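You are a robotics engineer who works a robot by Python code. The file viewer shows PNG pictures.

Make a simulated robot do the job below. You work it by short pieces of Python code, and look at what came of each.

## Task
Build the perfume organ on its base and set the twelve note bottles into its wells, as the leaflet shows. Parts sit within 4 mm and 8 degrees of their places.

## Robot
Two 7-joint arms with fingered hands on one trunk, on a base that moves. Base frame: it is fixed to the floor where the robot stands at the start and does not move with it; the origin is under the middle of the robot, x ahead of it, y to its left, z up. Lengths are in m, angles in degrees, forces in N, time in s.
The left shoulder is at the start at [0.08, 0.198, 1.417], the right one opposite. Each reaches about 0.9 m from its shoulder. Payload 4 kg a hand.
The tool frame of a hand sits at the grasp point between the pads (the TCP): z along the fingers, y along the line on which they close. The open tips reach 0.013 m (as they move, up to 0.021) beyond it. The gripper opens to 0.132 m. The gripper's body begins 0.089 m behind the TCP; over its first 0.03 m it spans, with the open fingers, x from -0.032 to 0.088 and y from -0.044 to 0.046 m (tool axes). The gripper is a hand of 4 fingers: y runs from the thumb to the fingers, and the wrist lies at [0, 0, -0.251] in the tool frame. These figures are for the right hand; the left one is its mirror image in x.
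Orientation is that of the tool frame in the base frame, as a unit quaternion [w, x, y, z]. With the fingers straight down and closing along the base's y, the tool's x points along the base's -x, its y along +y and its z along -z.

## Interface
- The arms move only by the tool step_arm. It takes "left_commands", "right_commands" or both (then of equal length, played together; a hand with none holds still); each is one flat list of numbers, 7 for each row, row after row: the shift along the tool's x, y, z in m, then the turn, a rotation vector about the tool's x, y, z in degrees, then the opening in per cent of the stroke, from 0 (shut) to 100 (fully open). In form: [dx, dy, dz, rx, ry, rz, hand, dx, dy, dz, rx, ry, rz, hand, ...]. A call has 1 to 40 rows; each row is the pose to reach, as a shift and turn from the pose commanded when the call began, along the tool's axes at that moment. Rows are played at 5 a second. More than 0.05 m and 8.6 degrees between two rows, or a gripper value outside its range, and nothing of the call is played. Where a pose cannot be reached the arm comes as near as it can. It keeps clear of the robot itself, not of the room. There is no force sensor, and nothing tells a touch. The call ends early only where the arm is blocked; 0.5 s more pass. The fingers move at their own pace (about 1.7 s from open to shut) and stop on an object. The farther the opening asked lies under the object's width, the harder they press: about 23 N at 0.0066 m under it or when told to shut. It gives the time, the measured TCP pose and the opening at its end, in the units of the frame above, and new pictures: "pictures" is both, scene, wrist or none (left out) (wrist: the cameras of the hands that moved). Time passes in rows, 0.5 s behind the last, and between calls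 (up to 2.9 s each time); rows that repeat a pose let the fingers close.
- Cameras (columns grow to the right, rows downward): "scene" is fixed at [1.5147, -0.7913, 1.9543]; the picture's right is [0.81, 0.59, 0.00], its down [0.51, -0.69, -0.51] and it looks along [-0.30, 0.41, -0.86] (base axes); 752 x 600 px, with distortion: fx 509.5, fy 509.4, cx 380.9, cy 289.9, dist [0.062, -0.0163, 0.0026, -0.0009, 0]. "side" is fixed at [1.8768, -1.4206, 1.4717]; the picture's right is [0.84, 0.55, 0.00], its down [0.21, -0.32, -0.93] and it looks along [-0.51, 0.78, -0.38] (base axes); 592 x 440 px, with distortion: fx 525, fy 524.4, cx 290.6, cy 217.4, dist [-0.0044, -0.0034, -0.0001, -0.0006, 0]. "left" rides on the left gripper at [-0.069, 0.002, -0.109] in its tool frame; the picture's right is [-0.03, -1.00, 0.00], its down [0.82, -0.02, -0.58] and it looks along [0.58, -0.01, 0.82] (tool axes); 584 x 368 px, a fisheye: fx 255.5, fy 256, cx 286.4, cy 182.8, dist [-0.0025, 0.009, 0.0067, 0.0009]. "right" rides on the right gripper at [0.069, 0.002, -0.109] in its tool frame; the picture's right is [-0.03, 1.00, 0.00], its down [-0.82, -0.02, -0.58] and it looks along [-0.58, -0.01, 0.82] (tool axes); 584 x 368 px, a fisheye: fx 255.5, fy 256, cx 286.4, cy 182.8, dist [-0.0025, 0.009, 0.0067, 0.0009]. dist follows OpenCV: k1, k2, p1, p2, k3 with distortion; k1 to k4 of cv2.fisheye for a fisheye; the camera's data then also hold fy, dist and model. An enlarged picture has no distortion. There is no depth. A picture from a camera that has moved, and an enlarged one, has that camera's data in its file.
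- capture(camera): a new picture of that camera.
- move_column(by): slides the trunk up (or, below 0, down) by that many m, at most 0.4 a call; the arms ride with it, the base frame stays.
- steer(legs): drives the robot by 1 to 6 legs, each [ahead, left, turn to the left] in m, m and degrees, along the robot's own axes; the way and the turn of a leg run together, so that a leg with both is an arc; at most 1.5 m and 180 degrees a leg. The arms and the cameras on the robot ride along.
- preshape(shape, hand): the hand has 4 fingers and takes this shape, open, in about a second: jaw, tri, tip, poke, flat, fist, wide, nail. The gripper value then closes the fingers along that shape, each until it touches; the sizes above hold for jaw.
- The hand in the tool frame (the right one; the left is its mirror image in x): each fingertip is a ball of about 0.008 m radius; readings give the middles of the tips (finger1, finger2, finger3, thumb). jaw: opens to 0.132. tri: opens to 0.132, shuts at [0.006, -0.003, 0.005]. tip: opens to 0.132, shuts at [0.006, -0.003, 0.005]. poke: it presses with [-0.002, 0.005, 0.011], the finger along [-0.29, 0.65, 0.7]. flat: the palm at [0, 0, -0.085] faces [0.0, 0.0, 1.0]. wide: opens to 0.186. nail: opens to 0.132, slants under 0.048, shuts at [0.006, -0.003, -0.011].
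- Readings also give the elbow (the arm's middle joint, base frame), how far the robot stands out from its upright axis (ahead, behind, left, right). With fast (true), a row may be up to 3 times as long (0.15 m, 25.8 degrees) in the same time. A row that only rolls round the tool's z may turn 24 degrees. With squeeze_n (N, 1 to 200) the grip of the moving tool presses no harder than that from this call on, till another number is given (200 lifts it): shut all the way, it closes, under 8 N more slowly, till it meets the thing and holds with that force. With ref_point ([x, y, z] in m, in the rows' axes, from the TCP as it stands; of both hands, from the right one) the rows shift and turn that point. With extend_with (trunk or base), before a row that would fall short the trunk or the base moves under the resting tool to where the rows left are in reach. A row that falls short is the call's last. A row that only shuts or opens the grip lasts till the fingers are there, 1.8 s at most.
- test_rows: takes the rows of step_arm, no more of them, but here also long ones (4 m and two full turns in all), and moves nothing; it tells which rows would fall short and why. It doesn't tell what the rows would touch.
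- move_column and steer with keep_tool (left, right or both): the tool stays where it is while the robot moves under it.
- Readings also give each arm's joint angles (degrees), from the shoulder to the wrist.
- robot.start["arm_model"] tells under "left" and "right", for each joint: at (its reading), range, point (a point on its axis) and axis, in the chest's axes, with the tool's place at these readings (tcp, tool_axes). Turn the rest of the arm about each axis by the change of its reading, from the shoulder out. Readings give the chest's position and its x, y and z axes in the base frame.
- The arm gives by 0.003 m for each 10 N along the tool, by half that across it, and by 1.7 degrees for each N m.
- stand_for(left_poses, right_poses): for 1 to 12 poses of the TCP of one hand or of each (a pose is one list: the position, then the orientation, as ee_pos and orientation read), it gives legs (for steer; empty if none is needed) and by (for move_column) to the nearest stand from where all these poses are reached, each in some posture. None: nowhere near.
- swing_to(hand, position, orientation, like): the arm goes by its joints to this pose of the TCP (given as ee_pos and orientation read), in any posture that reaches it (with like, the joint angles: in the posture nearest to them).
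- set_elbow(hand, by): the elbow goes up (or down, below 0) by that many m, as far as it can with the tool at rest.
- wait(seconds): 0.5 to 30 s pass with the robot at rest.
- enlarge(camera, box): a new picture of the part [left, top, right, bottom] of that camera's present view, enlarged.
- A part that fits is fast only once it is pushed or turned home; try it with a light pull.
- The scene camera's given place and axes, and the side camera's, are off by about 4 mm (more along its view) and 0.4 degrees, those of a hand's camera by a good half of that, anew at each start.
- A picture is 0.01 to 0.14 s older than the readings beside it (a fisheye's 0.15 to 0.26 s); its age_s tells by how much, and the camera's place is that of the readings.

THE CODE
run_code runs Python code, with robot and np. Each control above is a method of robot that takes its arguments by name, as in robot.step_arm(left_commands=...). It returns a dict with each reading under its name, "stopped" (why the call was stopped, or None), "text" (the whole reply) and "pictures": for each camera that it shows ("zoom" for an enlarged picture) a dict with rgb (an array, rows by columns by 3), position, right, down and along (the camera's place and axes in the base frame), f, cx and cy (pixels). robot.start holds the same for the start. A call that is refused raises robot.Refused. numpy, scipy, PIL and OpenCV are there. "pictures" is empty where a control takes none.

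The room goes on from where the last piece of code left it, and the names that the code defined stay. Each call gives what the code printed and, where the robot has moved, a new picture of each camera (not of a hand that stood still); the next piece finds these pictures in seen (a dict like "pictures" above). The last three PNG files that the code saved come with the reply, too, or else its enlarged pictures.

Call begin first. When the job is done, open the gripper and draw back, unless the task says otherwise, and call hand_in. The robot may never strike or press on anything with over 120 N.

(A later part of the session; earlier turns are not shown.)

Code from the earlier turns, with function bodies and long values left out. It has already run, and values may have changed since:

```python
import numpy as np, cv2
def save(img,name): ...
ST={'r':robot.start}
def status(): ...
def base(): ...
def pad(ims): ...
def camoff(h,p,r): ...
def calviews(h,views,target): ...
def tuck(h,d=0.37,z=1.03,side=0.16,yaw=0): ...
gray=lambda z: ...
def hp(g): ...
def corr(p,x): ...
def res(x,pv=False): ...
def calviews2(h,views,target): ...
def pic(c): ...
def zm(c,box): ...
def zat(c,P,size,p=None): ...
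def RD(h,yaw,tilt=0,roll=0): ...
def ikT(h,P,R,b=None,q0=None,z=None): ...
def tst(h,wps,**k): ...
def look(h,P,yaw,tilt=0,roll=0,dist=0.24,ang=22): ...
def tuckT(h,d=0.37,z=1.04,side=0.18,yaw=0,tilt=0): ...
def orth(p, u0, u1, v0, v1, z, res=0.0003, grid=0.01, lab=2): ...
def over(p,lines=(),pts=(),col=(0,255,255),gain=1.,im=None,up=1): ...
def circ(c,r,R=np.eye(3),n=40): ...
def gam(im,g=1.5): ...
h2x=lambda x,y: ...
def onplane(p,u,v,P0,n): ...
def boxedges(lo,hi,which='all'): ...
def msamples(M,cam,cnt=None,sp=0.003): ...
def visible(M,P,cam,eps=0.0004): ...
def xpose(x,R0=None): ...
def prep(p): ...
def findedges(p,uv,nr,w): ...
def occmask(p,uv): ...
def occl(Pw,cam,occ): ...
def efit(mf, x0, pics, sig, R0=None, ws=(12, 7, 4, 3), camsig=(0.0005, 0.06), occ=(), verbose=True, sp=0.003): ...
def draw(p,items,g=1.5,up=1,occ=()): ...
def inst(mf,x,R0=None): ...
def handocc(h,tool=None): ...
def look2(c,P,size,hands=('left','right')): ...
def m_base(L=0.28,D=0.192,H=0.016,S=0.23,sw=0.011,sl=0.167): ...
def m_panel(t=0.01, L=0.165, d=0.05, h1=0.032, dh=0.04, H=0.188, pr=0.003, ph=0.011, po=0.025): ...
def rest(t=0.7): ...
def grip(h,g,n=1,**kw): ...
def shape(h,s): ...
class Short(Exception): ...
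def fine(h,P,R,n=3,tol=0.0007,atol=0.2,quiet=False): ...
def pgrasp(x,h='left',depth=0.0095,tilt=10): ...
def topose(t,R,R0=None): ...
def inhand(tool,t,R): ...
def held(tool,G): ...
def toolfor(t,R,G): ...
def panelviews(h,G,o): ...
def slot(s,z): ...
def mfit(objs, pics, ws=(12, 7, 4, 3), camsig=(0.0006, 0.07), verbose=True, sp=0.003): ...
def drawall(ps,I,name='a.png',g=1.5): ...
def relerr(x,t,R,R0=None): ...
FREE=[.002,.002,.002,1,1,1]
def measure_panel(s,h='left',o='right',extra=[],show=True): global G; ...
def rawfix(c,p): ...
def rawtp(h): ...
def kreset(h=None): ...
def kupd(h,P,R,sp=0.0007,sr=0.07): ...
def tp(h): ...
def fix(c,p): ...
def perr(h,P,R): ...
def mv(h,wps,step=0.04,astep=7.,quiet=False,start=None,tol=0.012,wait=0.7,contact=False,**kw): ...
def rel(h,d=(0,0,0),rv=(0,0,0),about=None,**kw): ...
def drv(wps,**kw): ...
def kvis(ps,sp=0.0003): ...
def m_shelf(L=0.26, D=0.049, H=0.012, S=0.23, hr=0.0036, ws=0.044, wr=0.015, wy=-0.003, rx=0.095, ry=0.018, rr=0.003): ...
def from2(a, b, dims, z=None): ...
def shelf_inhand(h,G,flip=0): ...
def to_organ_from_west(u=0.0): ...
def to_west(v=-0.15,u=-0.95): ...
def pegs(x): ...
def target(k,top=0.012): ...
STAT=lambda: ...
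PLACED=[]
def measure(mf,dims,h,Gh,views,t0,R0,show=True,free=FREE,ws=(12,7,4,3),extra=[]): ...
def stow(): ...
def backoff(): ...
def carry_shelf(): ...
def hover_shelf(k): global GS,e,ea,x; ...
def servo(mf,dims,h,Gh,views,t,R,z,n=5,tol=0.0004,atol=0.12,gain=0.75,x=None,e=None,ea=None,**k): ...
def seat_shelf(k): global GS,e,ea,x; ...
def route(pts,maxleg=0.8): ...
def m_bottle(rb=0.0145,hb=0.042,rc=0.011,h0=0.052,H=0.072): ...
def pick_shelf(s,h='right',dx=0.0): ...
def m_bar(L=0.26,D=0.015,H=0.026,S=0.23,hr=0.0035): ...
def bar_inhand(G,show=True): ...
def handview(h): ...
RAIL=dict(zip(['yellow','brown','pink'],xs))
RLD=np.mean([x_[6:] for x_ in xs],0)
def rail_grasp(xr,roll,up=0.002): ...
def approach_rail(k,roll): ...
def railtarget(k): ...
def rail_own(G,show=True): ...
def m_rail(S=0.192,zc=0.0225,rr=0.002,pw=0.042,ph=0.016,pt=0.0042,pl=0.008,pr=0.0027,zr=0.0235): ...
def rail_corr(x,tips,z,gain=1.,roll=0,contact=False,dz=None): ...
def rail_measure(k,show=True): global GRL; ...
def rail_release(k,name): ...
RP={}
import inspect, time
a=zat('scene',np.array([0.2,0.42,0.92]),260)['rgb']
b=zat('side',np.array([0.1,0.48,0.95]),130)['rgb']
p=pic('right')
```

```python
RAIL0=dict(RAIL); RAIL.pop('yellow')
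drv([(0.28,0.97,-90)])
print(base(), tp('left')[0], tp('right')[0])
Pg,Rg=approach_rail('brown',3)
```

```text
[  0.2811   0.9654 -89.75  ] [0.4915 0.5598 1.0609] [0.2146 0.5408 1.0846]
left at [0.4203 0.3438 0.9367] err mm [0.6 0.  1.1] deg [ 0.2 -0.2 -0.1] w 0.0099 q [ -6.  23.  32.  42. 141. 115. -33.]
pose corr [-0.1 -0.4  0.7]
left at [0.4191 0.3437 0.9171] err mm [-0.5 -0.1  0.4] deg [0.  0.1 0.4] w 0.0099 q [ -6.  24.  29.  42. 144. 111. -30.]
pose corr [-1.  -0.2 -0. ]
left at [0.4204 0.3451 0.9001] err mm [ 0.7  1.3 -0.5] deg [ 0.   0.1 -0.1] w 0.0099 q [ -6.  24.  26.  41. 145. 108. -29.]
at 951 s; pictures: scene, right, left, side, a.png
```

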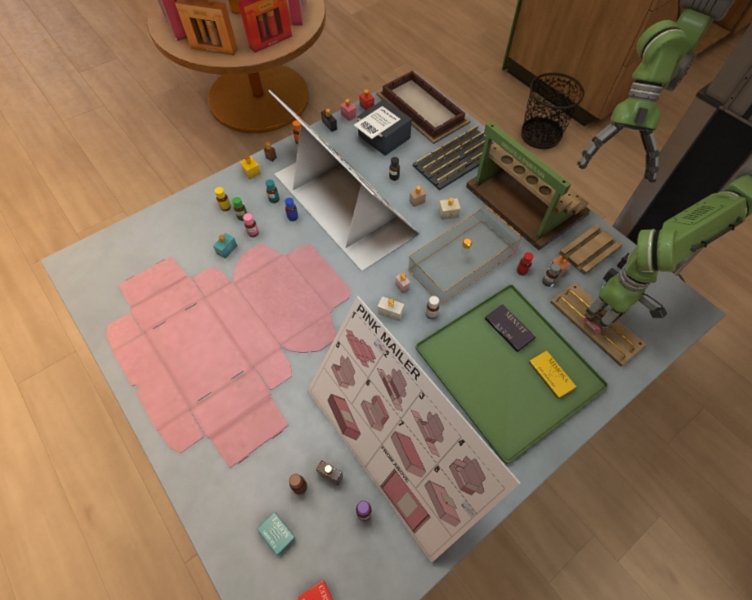

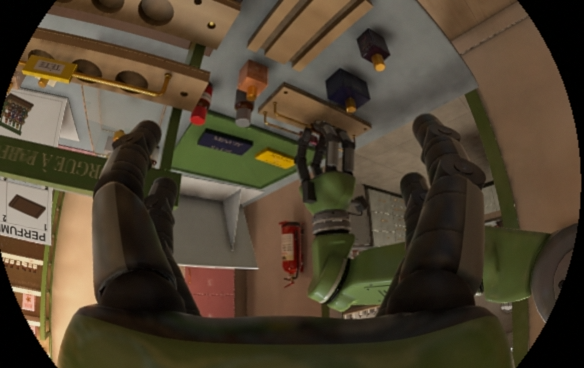

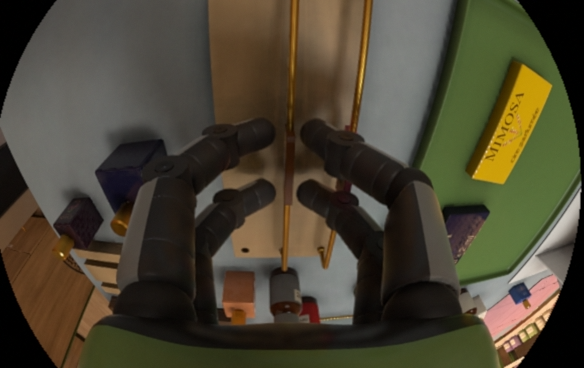

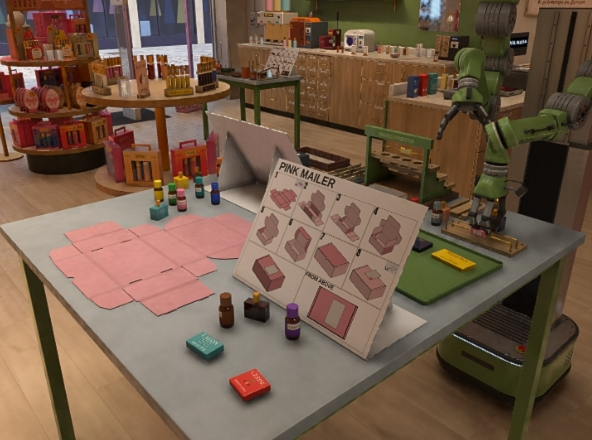

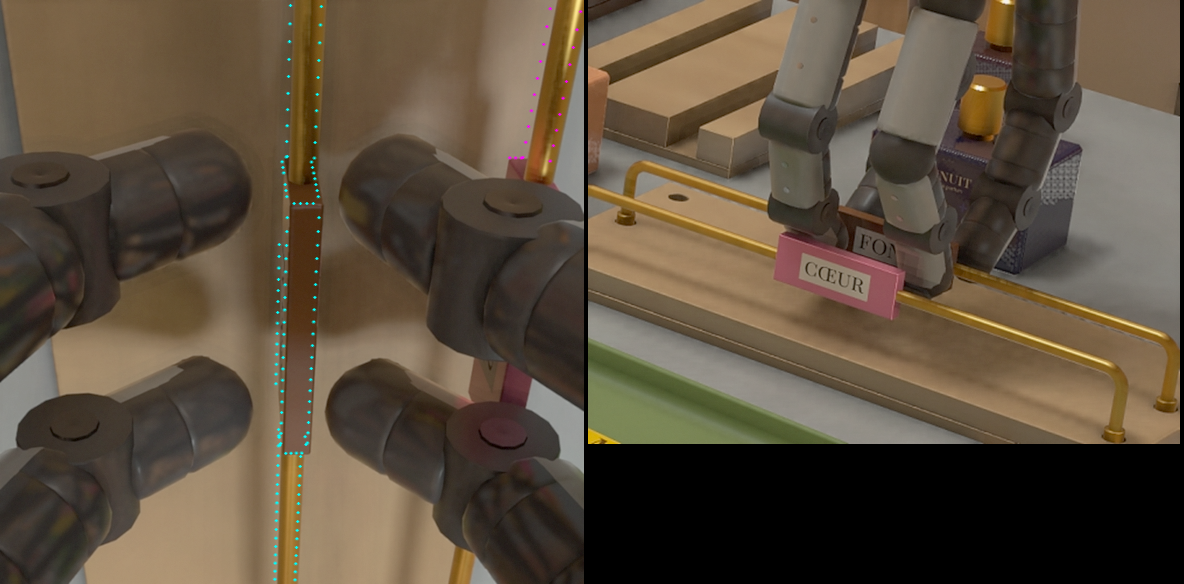

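```python
grip('left',0,squeeze_n=14); print(ST['r']['left_grip_width'])
GRL=inhand(tp('left'),*xpose(RAIL['brown']))
rel('left',[0,0,0.02],step=0.004)
GRL=rail_own(GRL); print(GRL)
```

```text
0.0
left at [0.4195 0.3454 0.9202] err mm [-0.3  1.3 -0.3] deg [ 0.1 -0.   0. ] w 0.0 q [ -6.  23.  30.  42. 143. 112. -31.]
obj 0 [ 0.4193  0.3436  0.8916 -3.3539  0.4364 -0.6977] sd [0.63 0.1  0.81 0.2  0.77 0.04]
   obj 0 n [49, 51] med [0.54, 0.62]
(array([0.0004, 0.0007, 0.0289]), array([[-1.    ,  0.0031, -0.0062],
       [ 0.0031,  1.    ,  0.0076],
       [ 0.0062,  0.0076, -1.    ]]))
at 954 s; pictures: scene, left, side, a.png
```

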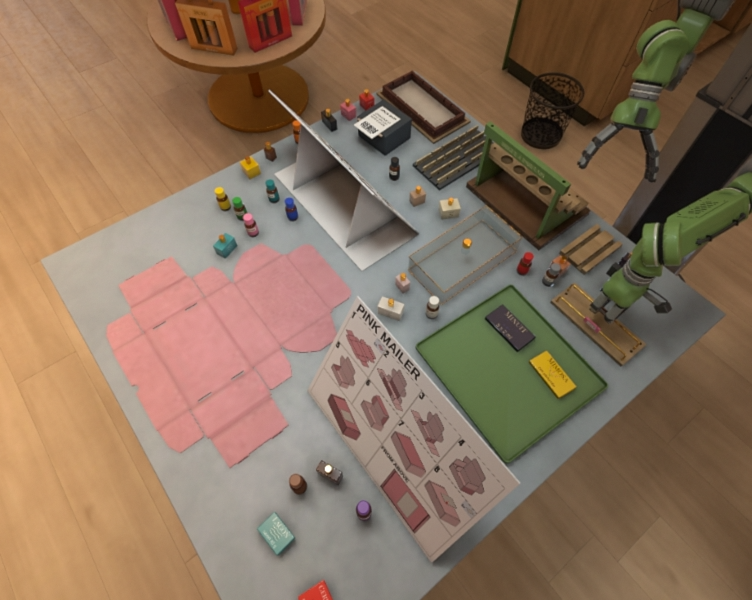

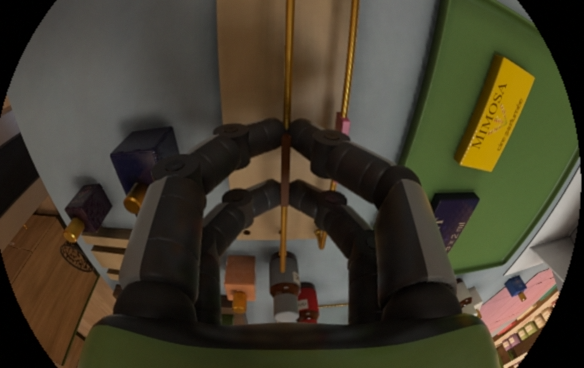

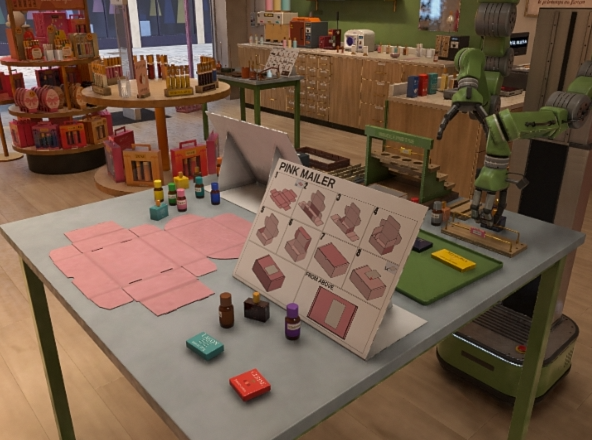

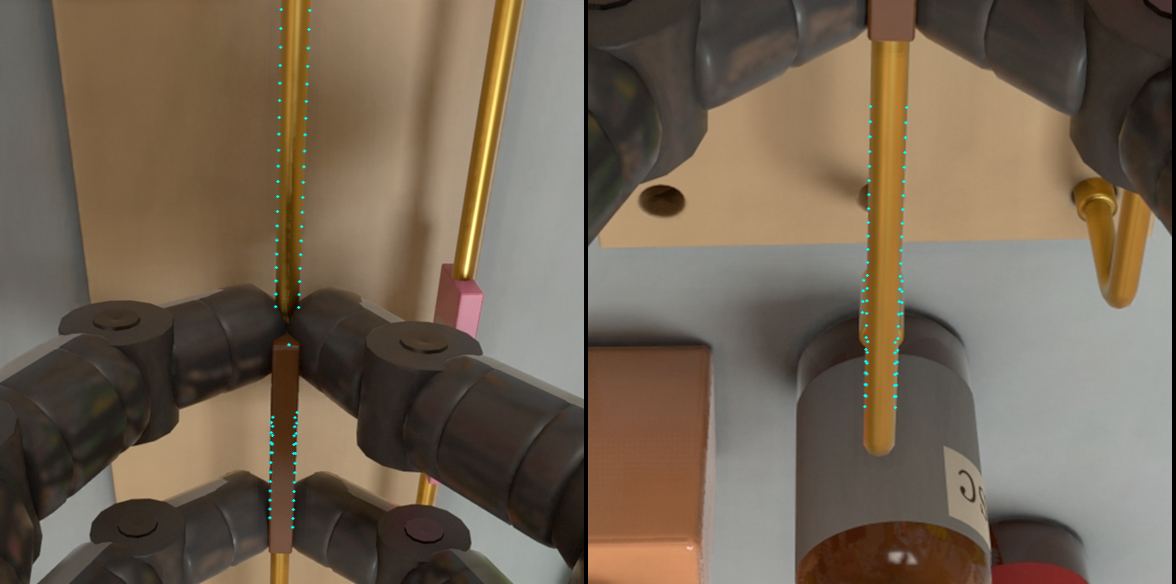

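```python
t,R=held(tp('left'),GRL)
a=look2('left',t+[0.02,0,0.025],50); b=look2('right',t+[0,0,0.02],60); c=zat('side',t+[0,0,0.02],70)
save(pad([gam(a['rgb']),gam(b['rgb']),gam(c['rgb'])]),'a.png')
```

```text
at 954 s; pictures: a.png
```

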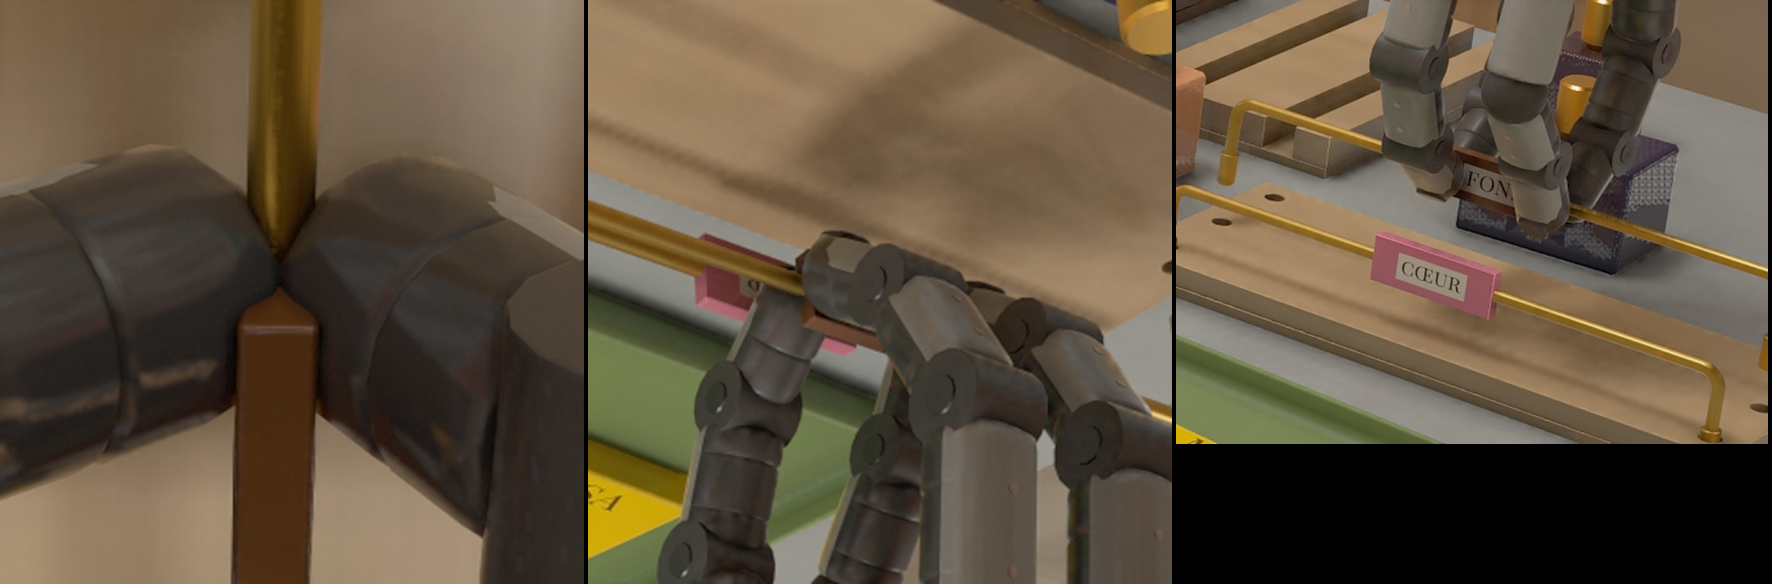

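```python
P,R=tp('left')
mv('left',[(P+[0,0,0.06],R),([0.42,0.45,1.04],R),([0.42,0.58,1.06],R)],step=0.03,quiet=True)
RAIL.pop('brown')
drv([(-0.02,1.0,-90)]); print(base(),tp('left')[0],tp('right')[0])
k=0; t,R=railtarget(k); print(t)
Ph,Rh=toolfor(t+[0,0.012,0.06],R,GRL)
mv('left',[(Ph,Rh)],step=0.03)
Pw,Rw=look('right',t+[-0.04,0,0.01],-55,tilt=35,dist=0.28,ang=27); print(Pw)
print(tst('right',[(Pw,Rw)]) if False else '')
```

```text
[ -0.0143   0.9974 -89.75  ] [0.1268 0.6168 1.0605] [-0.0778  0.5758  1.0859]
[0.0541 0.5716 0.9124]
left at [0.0548 0.5827 1.0027] err mm [0.5 0.1 1.5] deg [0.  0.1 0. ] w 0.0 q [-21. -27.  72.  67. 120. 147. -40.]
[-0.0623  0.6778  1.0032]
at 965 s; pictures: scene, right, left, side
```

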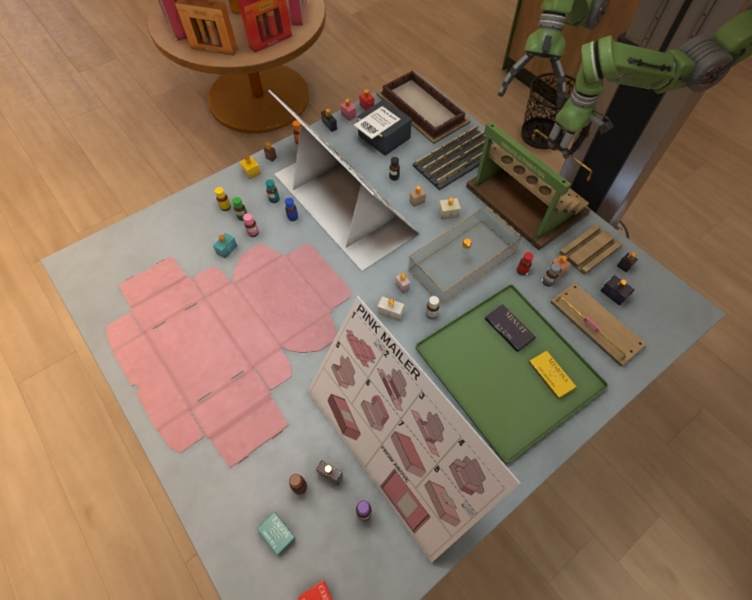

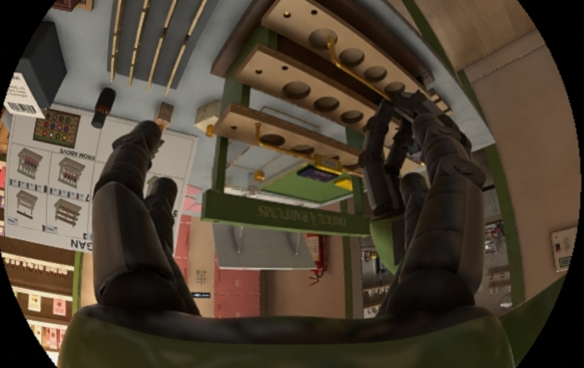

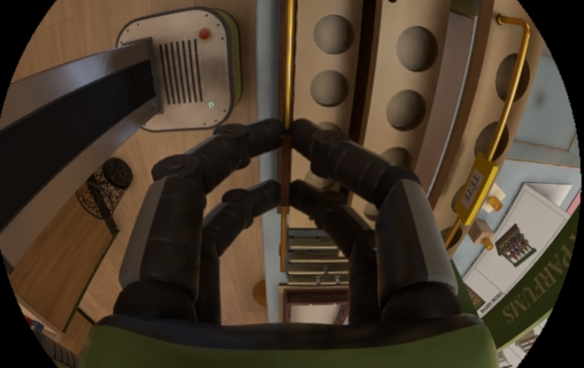

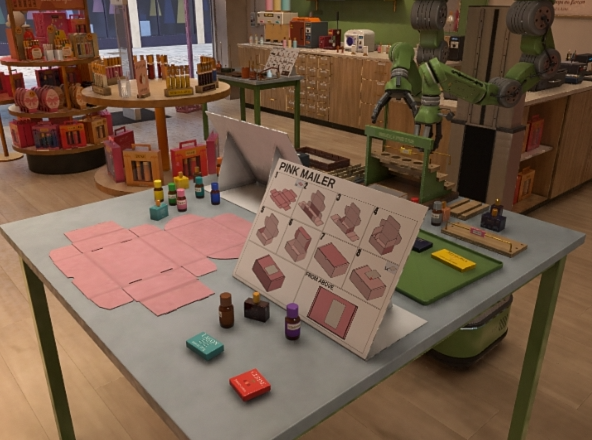

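```python
drv([(-0.02,1.09,-90)]); print(base(),tp('left')[0],tp('right')[0])
mv('right',[(Pw,Rw)],step=0.03)
Ph,Rh=toolfor(t+[0,0.008,0.022],R,GRL)
mv('left',[(Ph+[0,0.01,0.03],Rh),(Ph,Rh)],step=0.015)
x,tips,ea=rail_measure(k)
```

```text
[ -0.0251   1.0948 -89.35  ] [0.0516 0.677  1.0028] [-0.0819  0.6692  1.0854]
right at [-0.0606  0.6796  1.0016] err mm [ 1.7  1.8 -1.6] deg [-0.3 -0.   0.2] w 0.1309 q [-19. -30.  24. 122. 159.  99.  45.]
left at [0.0531 0.5803 0.9653] err mm [-1.2  1.6  2.1] deg [0.  0.1 0.4] w 0.0 q [-17.  -1.  52.  54. 131. 133. -34.]
pin tips mm [[-2.2, 10.2, 16.6], [-2.2, 10.8, 14.8]] deg [1.4 0.5 0.2]
at 973 s; pictures: scene, right, left, side, a.png
```

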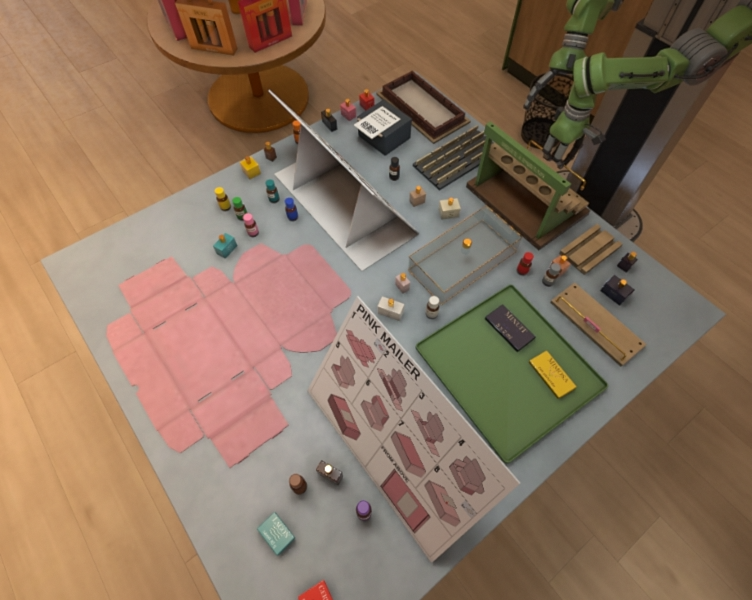

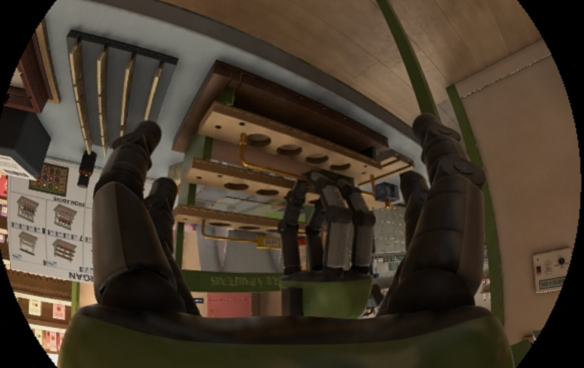

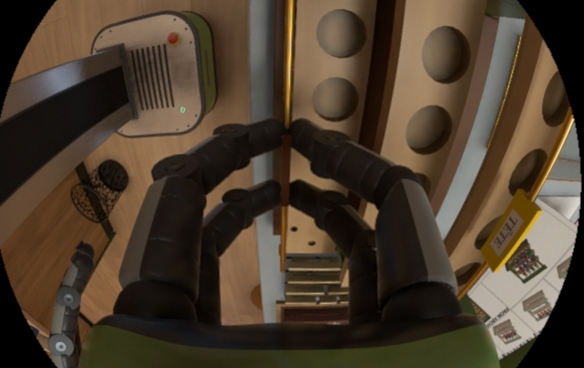

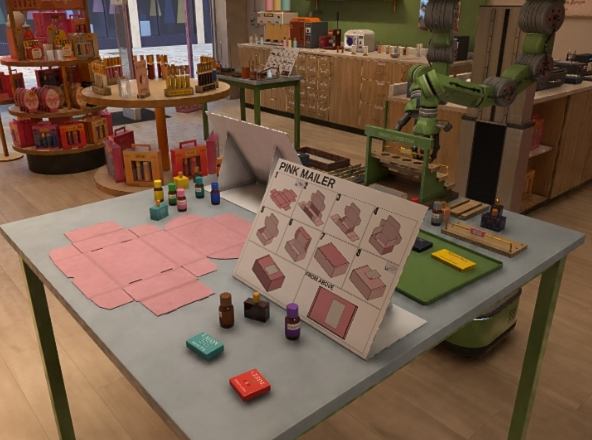

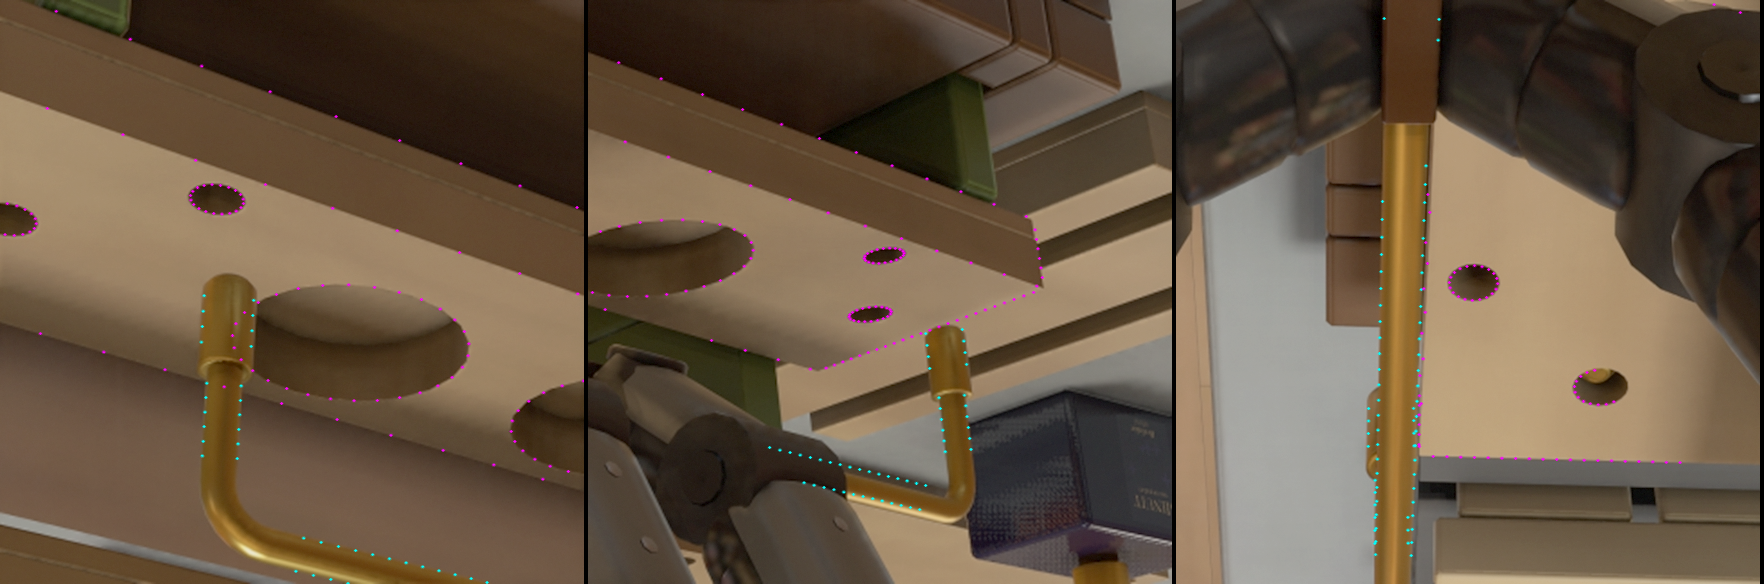

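```python
rail_corr(x,tips,0.005,gain=0.9,roll=-ea[0]*0.7); x,tips,ea=rail_measure(k,show=False)
for i in range(4):
    if np.abs(tips[:,:2]).max()<0.00045 and tips[:,2].mean()<0.003: break
    rail_corr(x,tips,0.0018,gain=0.6); x,tips,ea=rail_measure(k)
```

```text
pin tips mm [[0.8, 0.7, 3.7], [0.8, -0.3, 5.3]] deg [ 0.3 -0.5 -0.3]
pin tips mm [[0.1, 0.9, 2.0], [0.1, -0.1, 2.6]] deg [ 0.3 -0.2 -0.3]
pin tips mm [[-0.1, -0.8, 1.0], [-0.1, -0.2, 2.2]] deg [ 0.1 -0.4  0.2]
pin tips mm [[1.0, -0.5, -0.1], [1.0, 0.1, 1.4]] deg [-0.1 -0.4  0.2]
pin tips mm [[-0.0, 0.8, 2.6], [-0.1, -0.2, 1.6]] deg [-0.   0.3 -0.3]
at 980 s; pictures: scene, left, side, a.png
```

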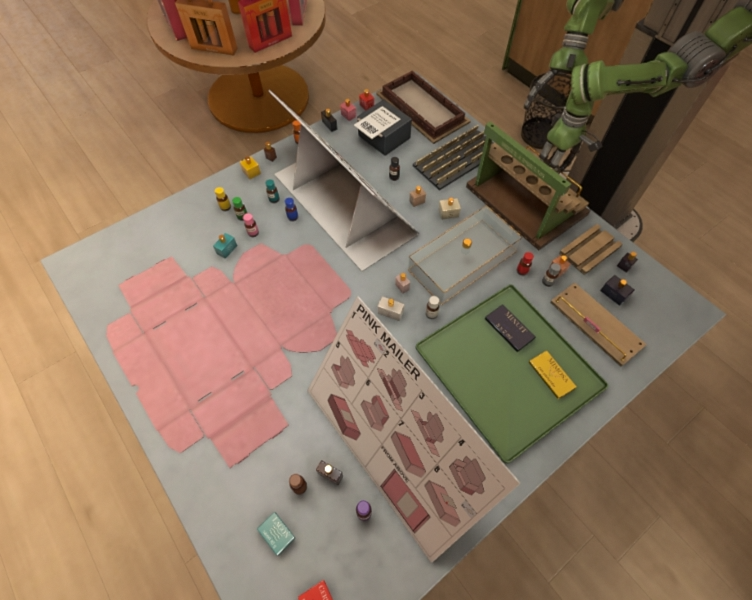

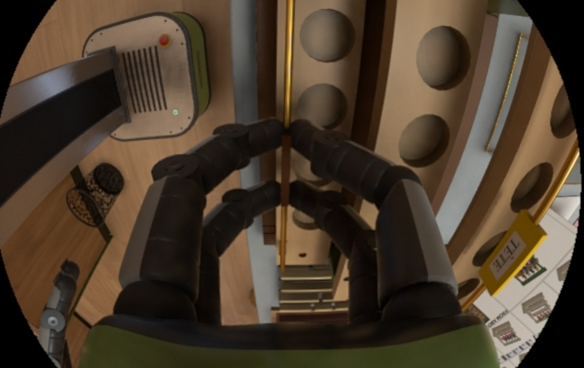

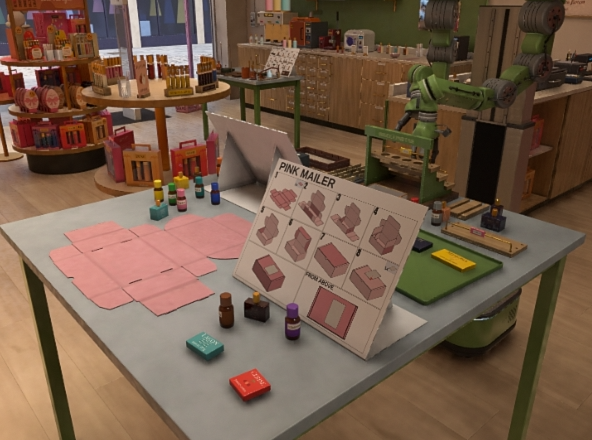

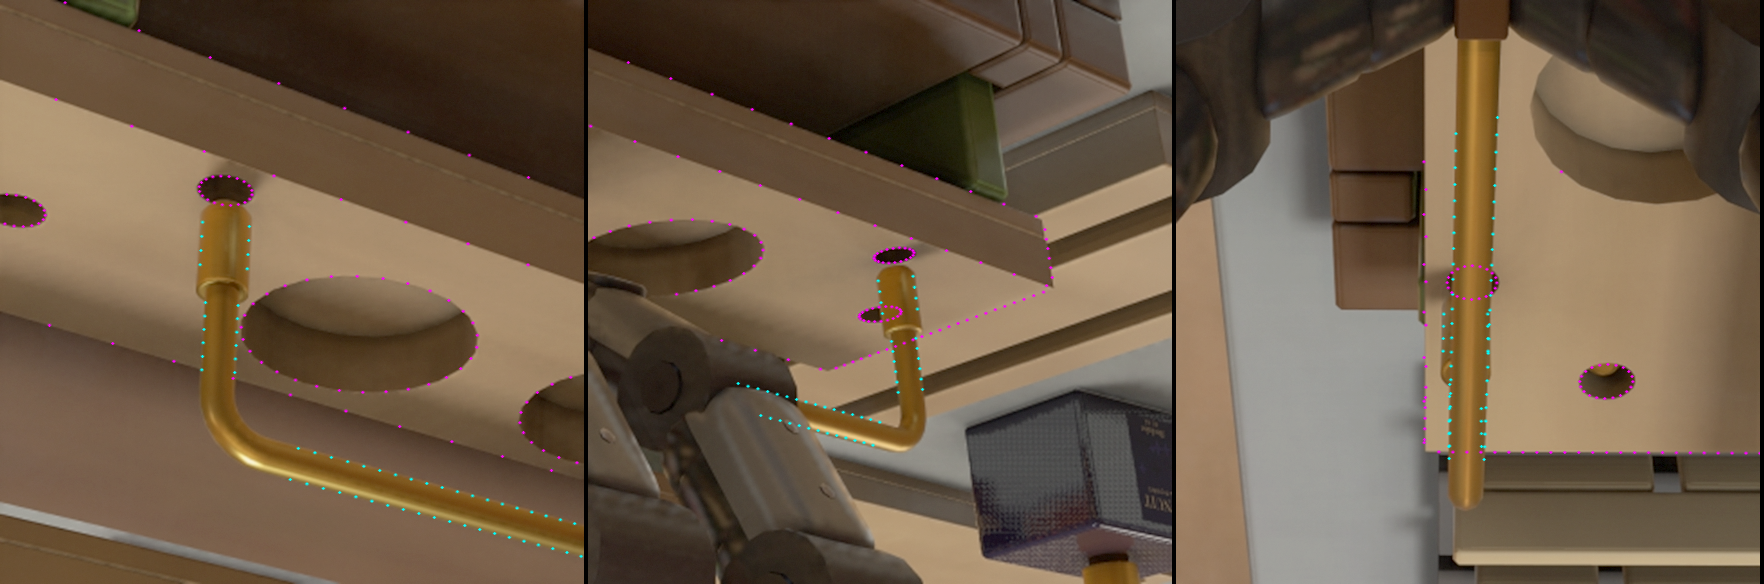

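```python
rail_corr(x,tips,0,gain=0.3,dz=-0.0035-tips[:,2].mean(),contact=True); x,tips,ea=rail_measure(k)
```

```text
pin tips mm [[0.4, -0.8, -2.1], [0.4, -1.1, -4.2]] deg [-1.9  0.7 -0.1]
at 982 s; pictures: scene, left, side, a.png
```

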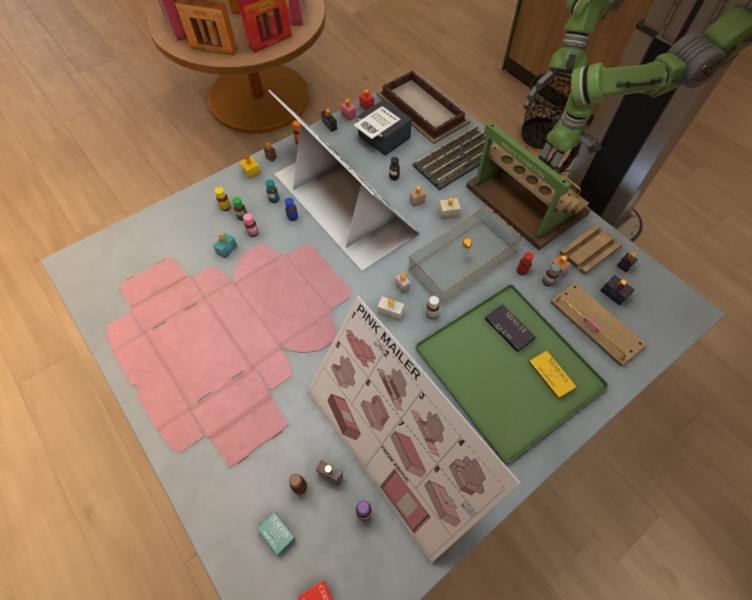

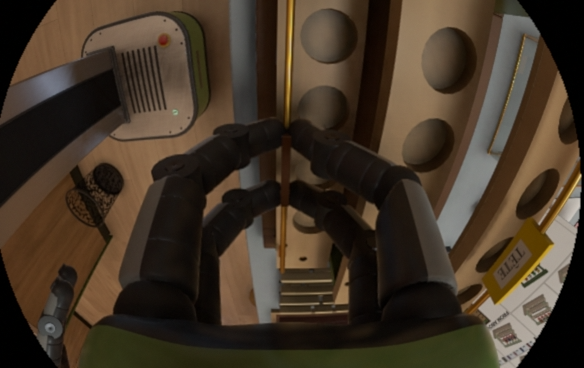

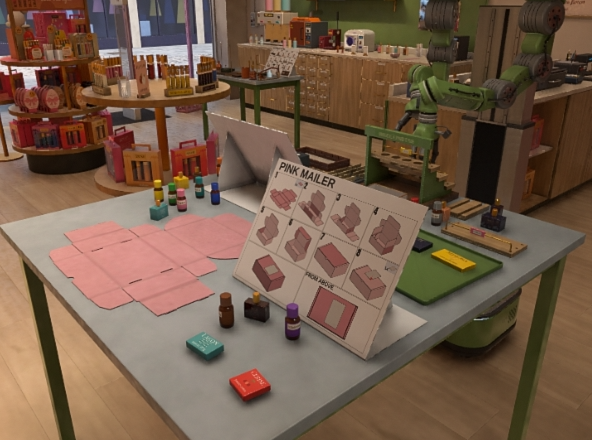

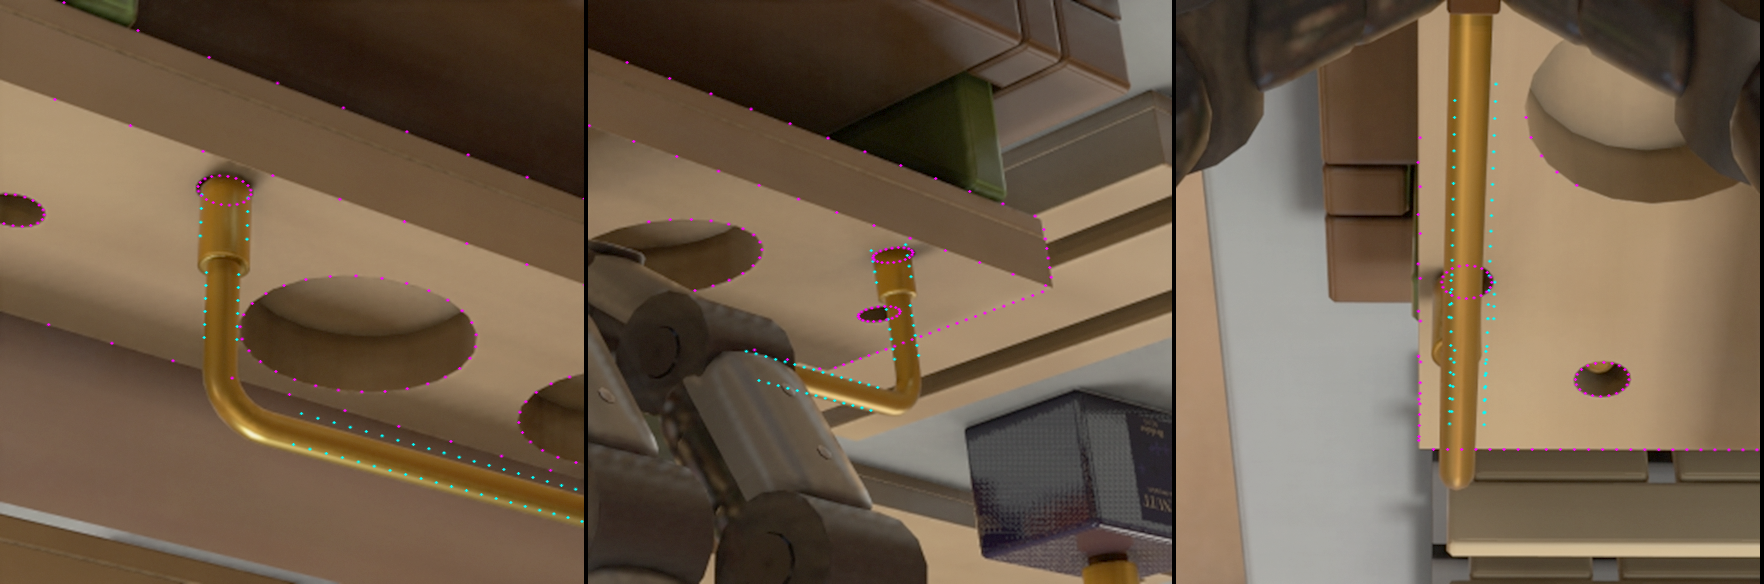

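```python
t,R=railtarget(k)
rel('left',[0,0,0.0],[0,0,0.3],about=t+R@[0.096,0,0],step=0.002,quiet=True,contact=True)
V=[look2('right',t+R@[-0.096,0,0.006],40),look2('right',t+R@[0.096,0,0.006],30),look2('left',t+R@[-0.096,0,0.006],50)]
save(pad([gam(p['rgb']) for p in V]),'a.png')
```

```text
at 983 s; pictures: scene, side, a.png
```

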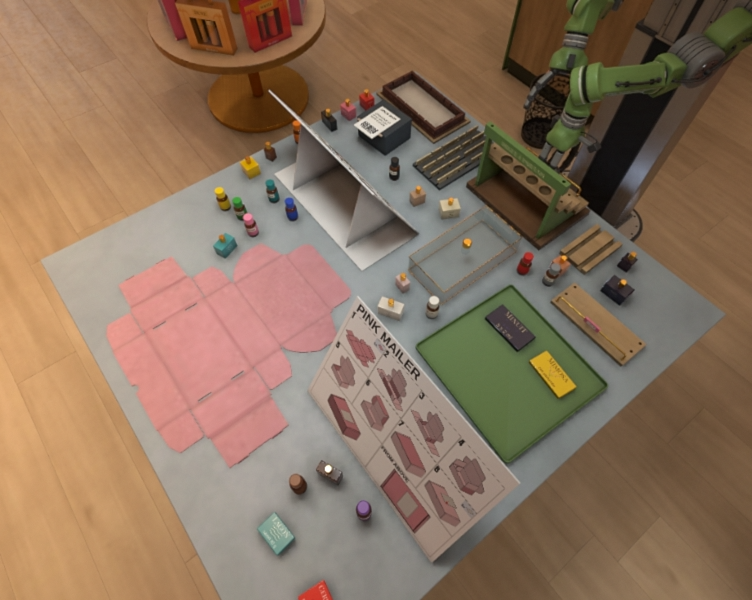

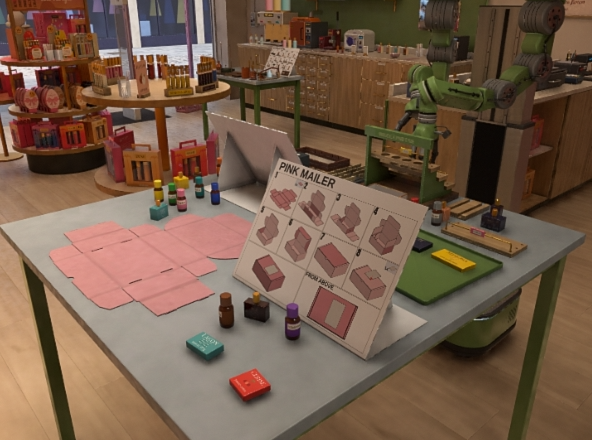

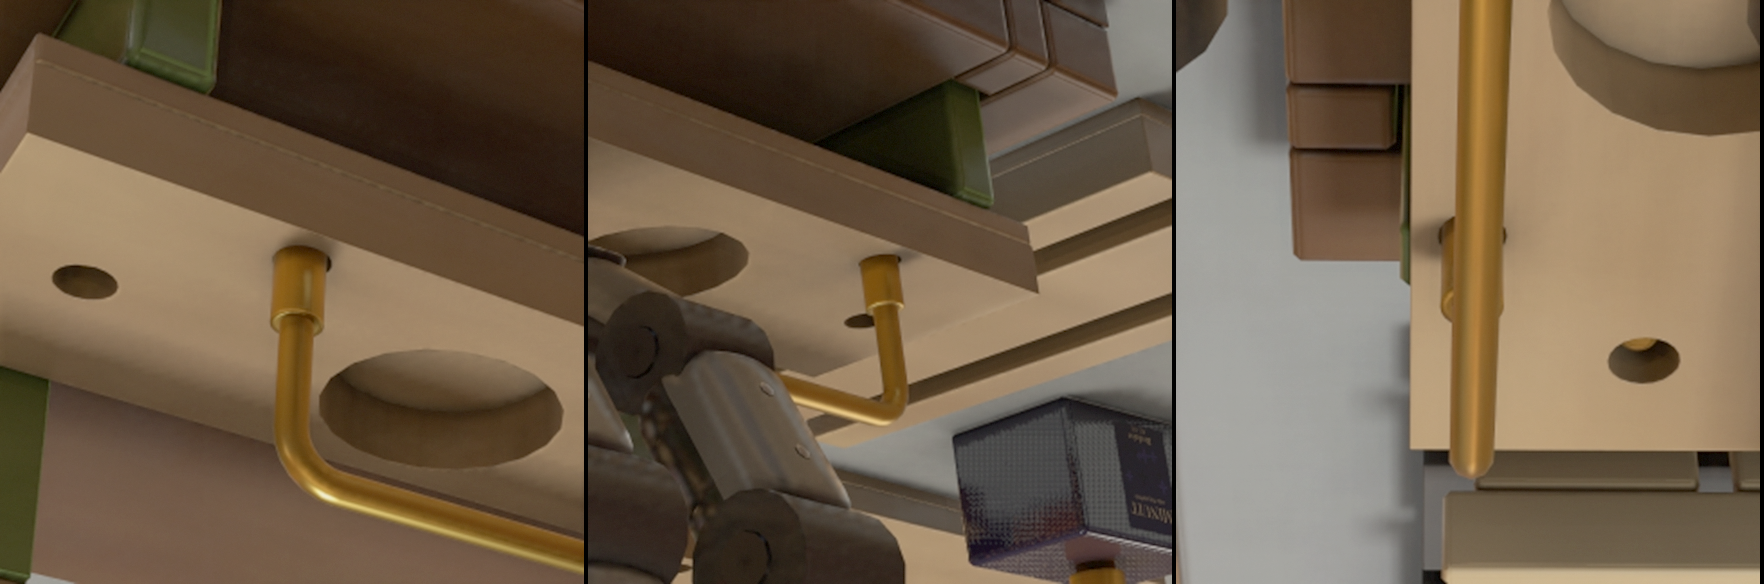

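```python
GRL=(np.array([0.0004, 0.0007, 0.0289]), GRL[1])
tt,RR=held(tp('left'),GRL); GRL=inhand(tp('left'),t+[0,0,0.0045],R)
rel('left',[0,0,-0.004],step=0.002,quiet=True,contact=True); x,tips,ea=rail_measure(k,show=False)
rel('left',[0,0,-0.003],step=0.002,quiet=True,contact=True); x,tips,ea=rail_measure(k)
```

```text
pin tips mm [[0.2, -0.4, -6.4], [0.2, -0.3, -8.1]] deg [-0.3  0.5  0. ]
pin tips mm [[0.1, 2.1, -10.2], [0.1, 1.7, -10.5]] deg [ 4.7 -0.  -0.1]
at 986 s; pictures: scene, left, side, a.png
```

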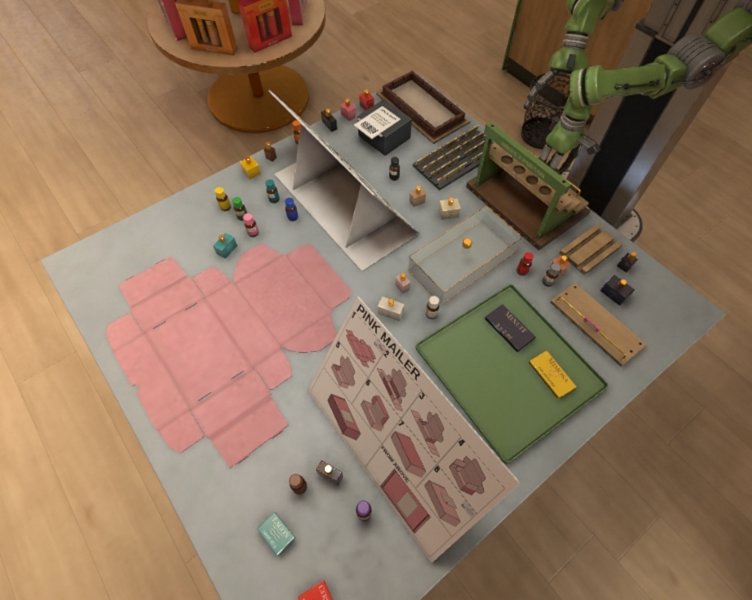

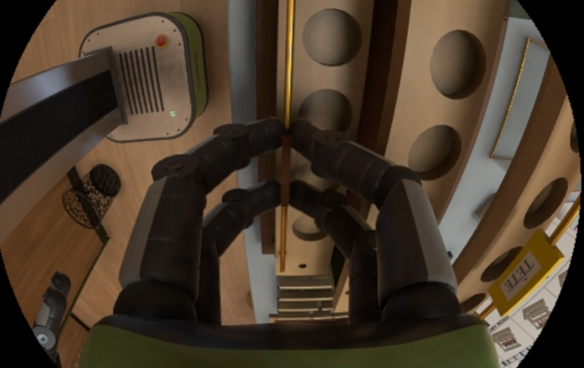

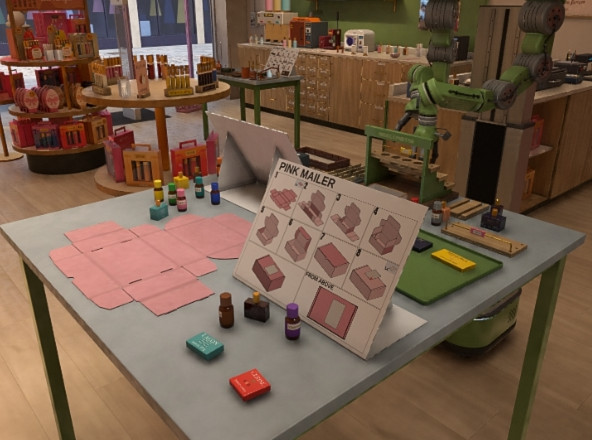

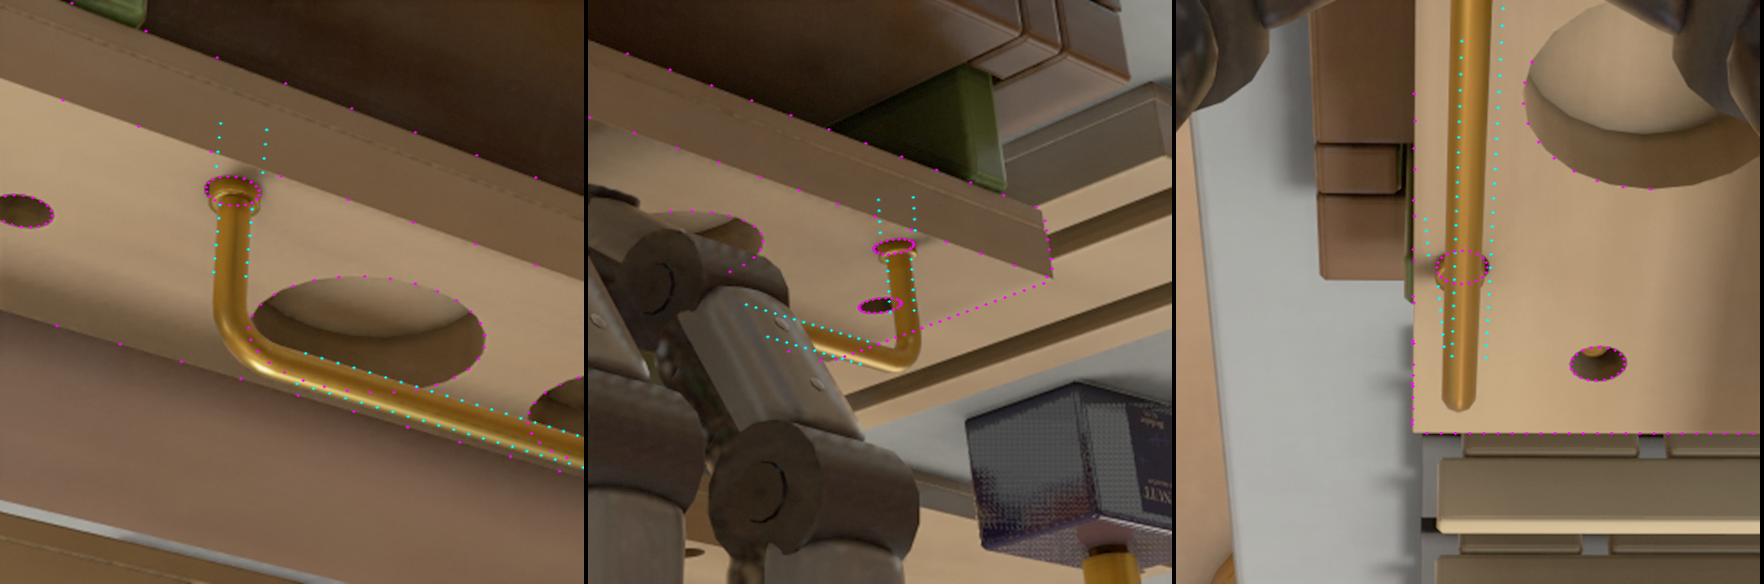

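```python
V0=[look2('right',t+R@[-0.096,0,0.006],40),look2('right',t+R@[0.096,0,0.006],30)]
rel('left',[0,0,-0.002],step=0.002,quiet=True,contact=True)
V1=[look2('right',t+R@[-0.096,0,0.006],40),look2('right',t+R@[0.096,0,0.006],30)]
save(pad([gam(p['rgb'])[100:450,100:480] for p in [V0[0],V1[0],V0[1],V1[1]]]),'b.png')
RP['brown']=rail_release(k,'brown')
```

```text
0.0084
(array([0.0004, 0.0003, 0.0013]), array([-3.9117, -0.1906,  0.1078]))
at 998 s; pictures: scene, left, side, b.png, a.png
```

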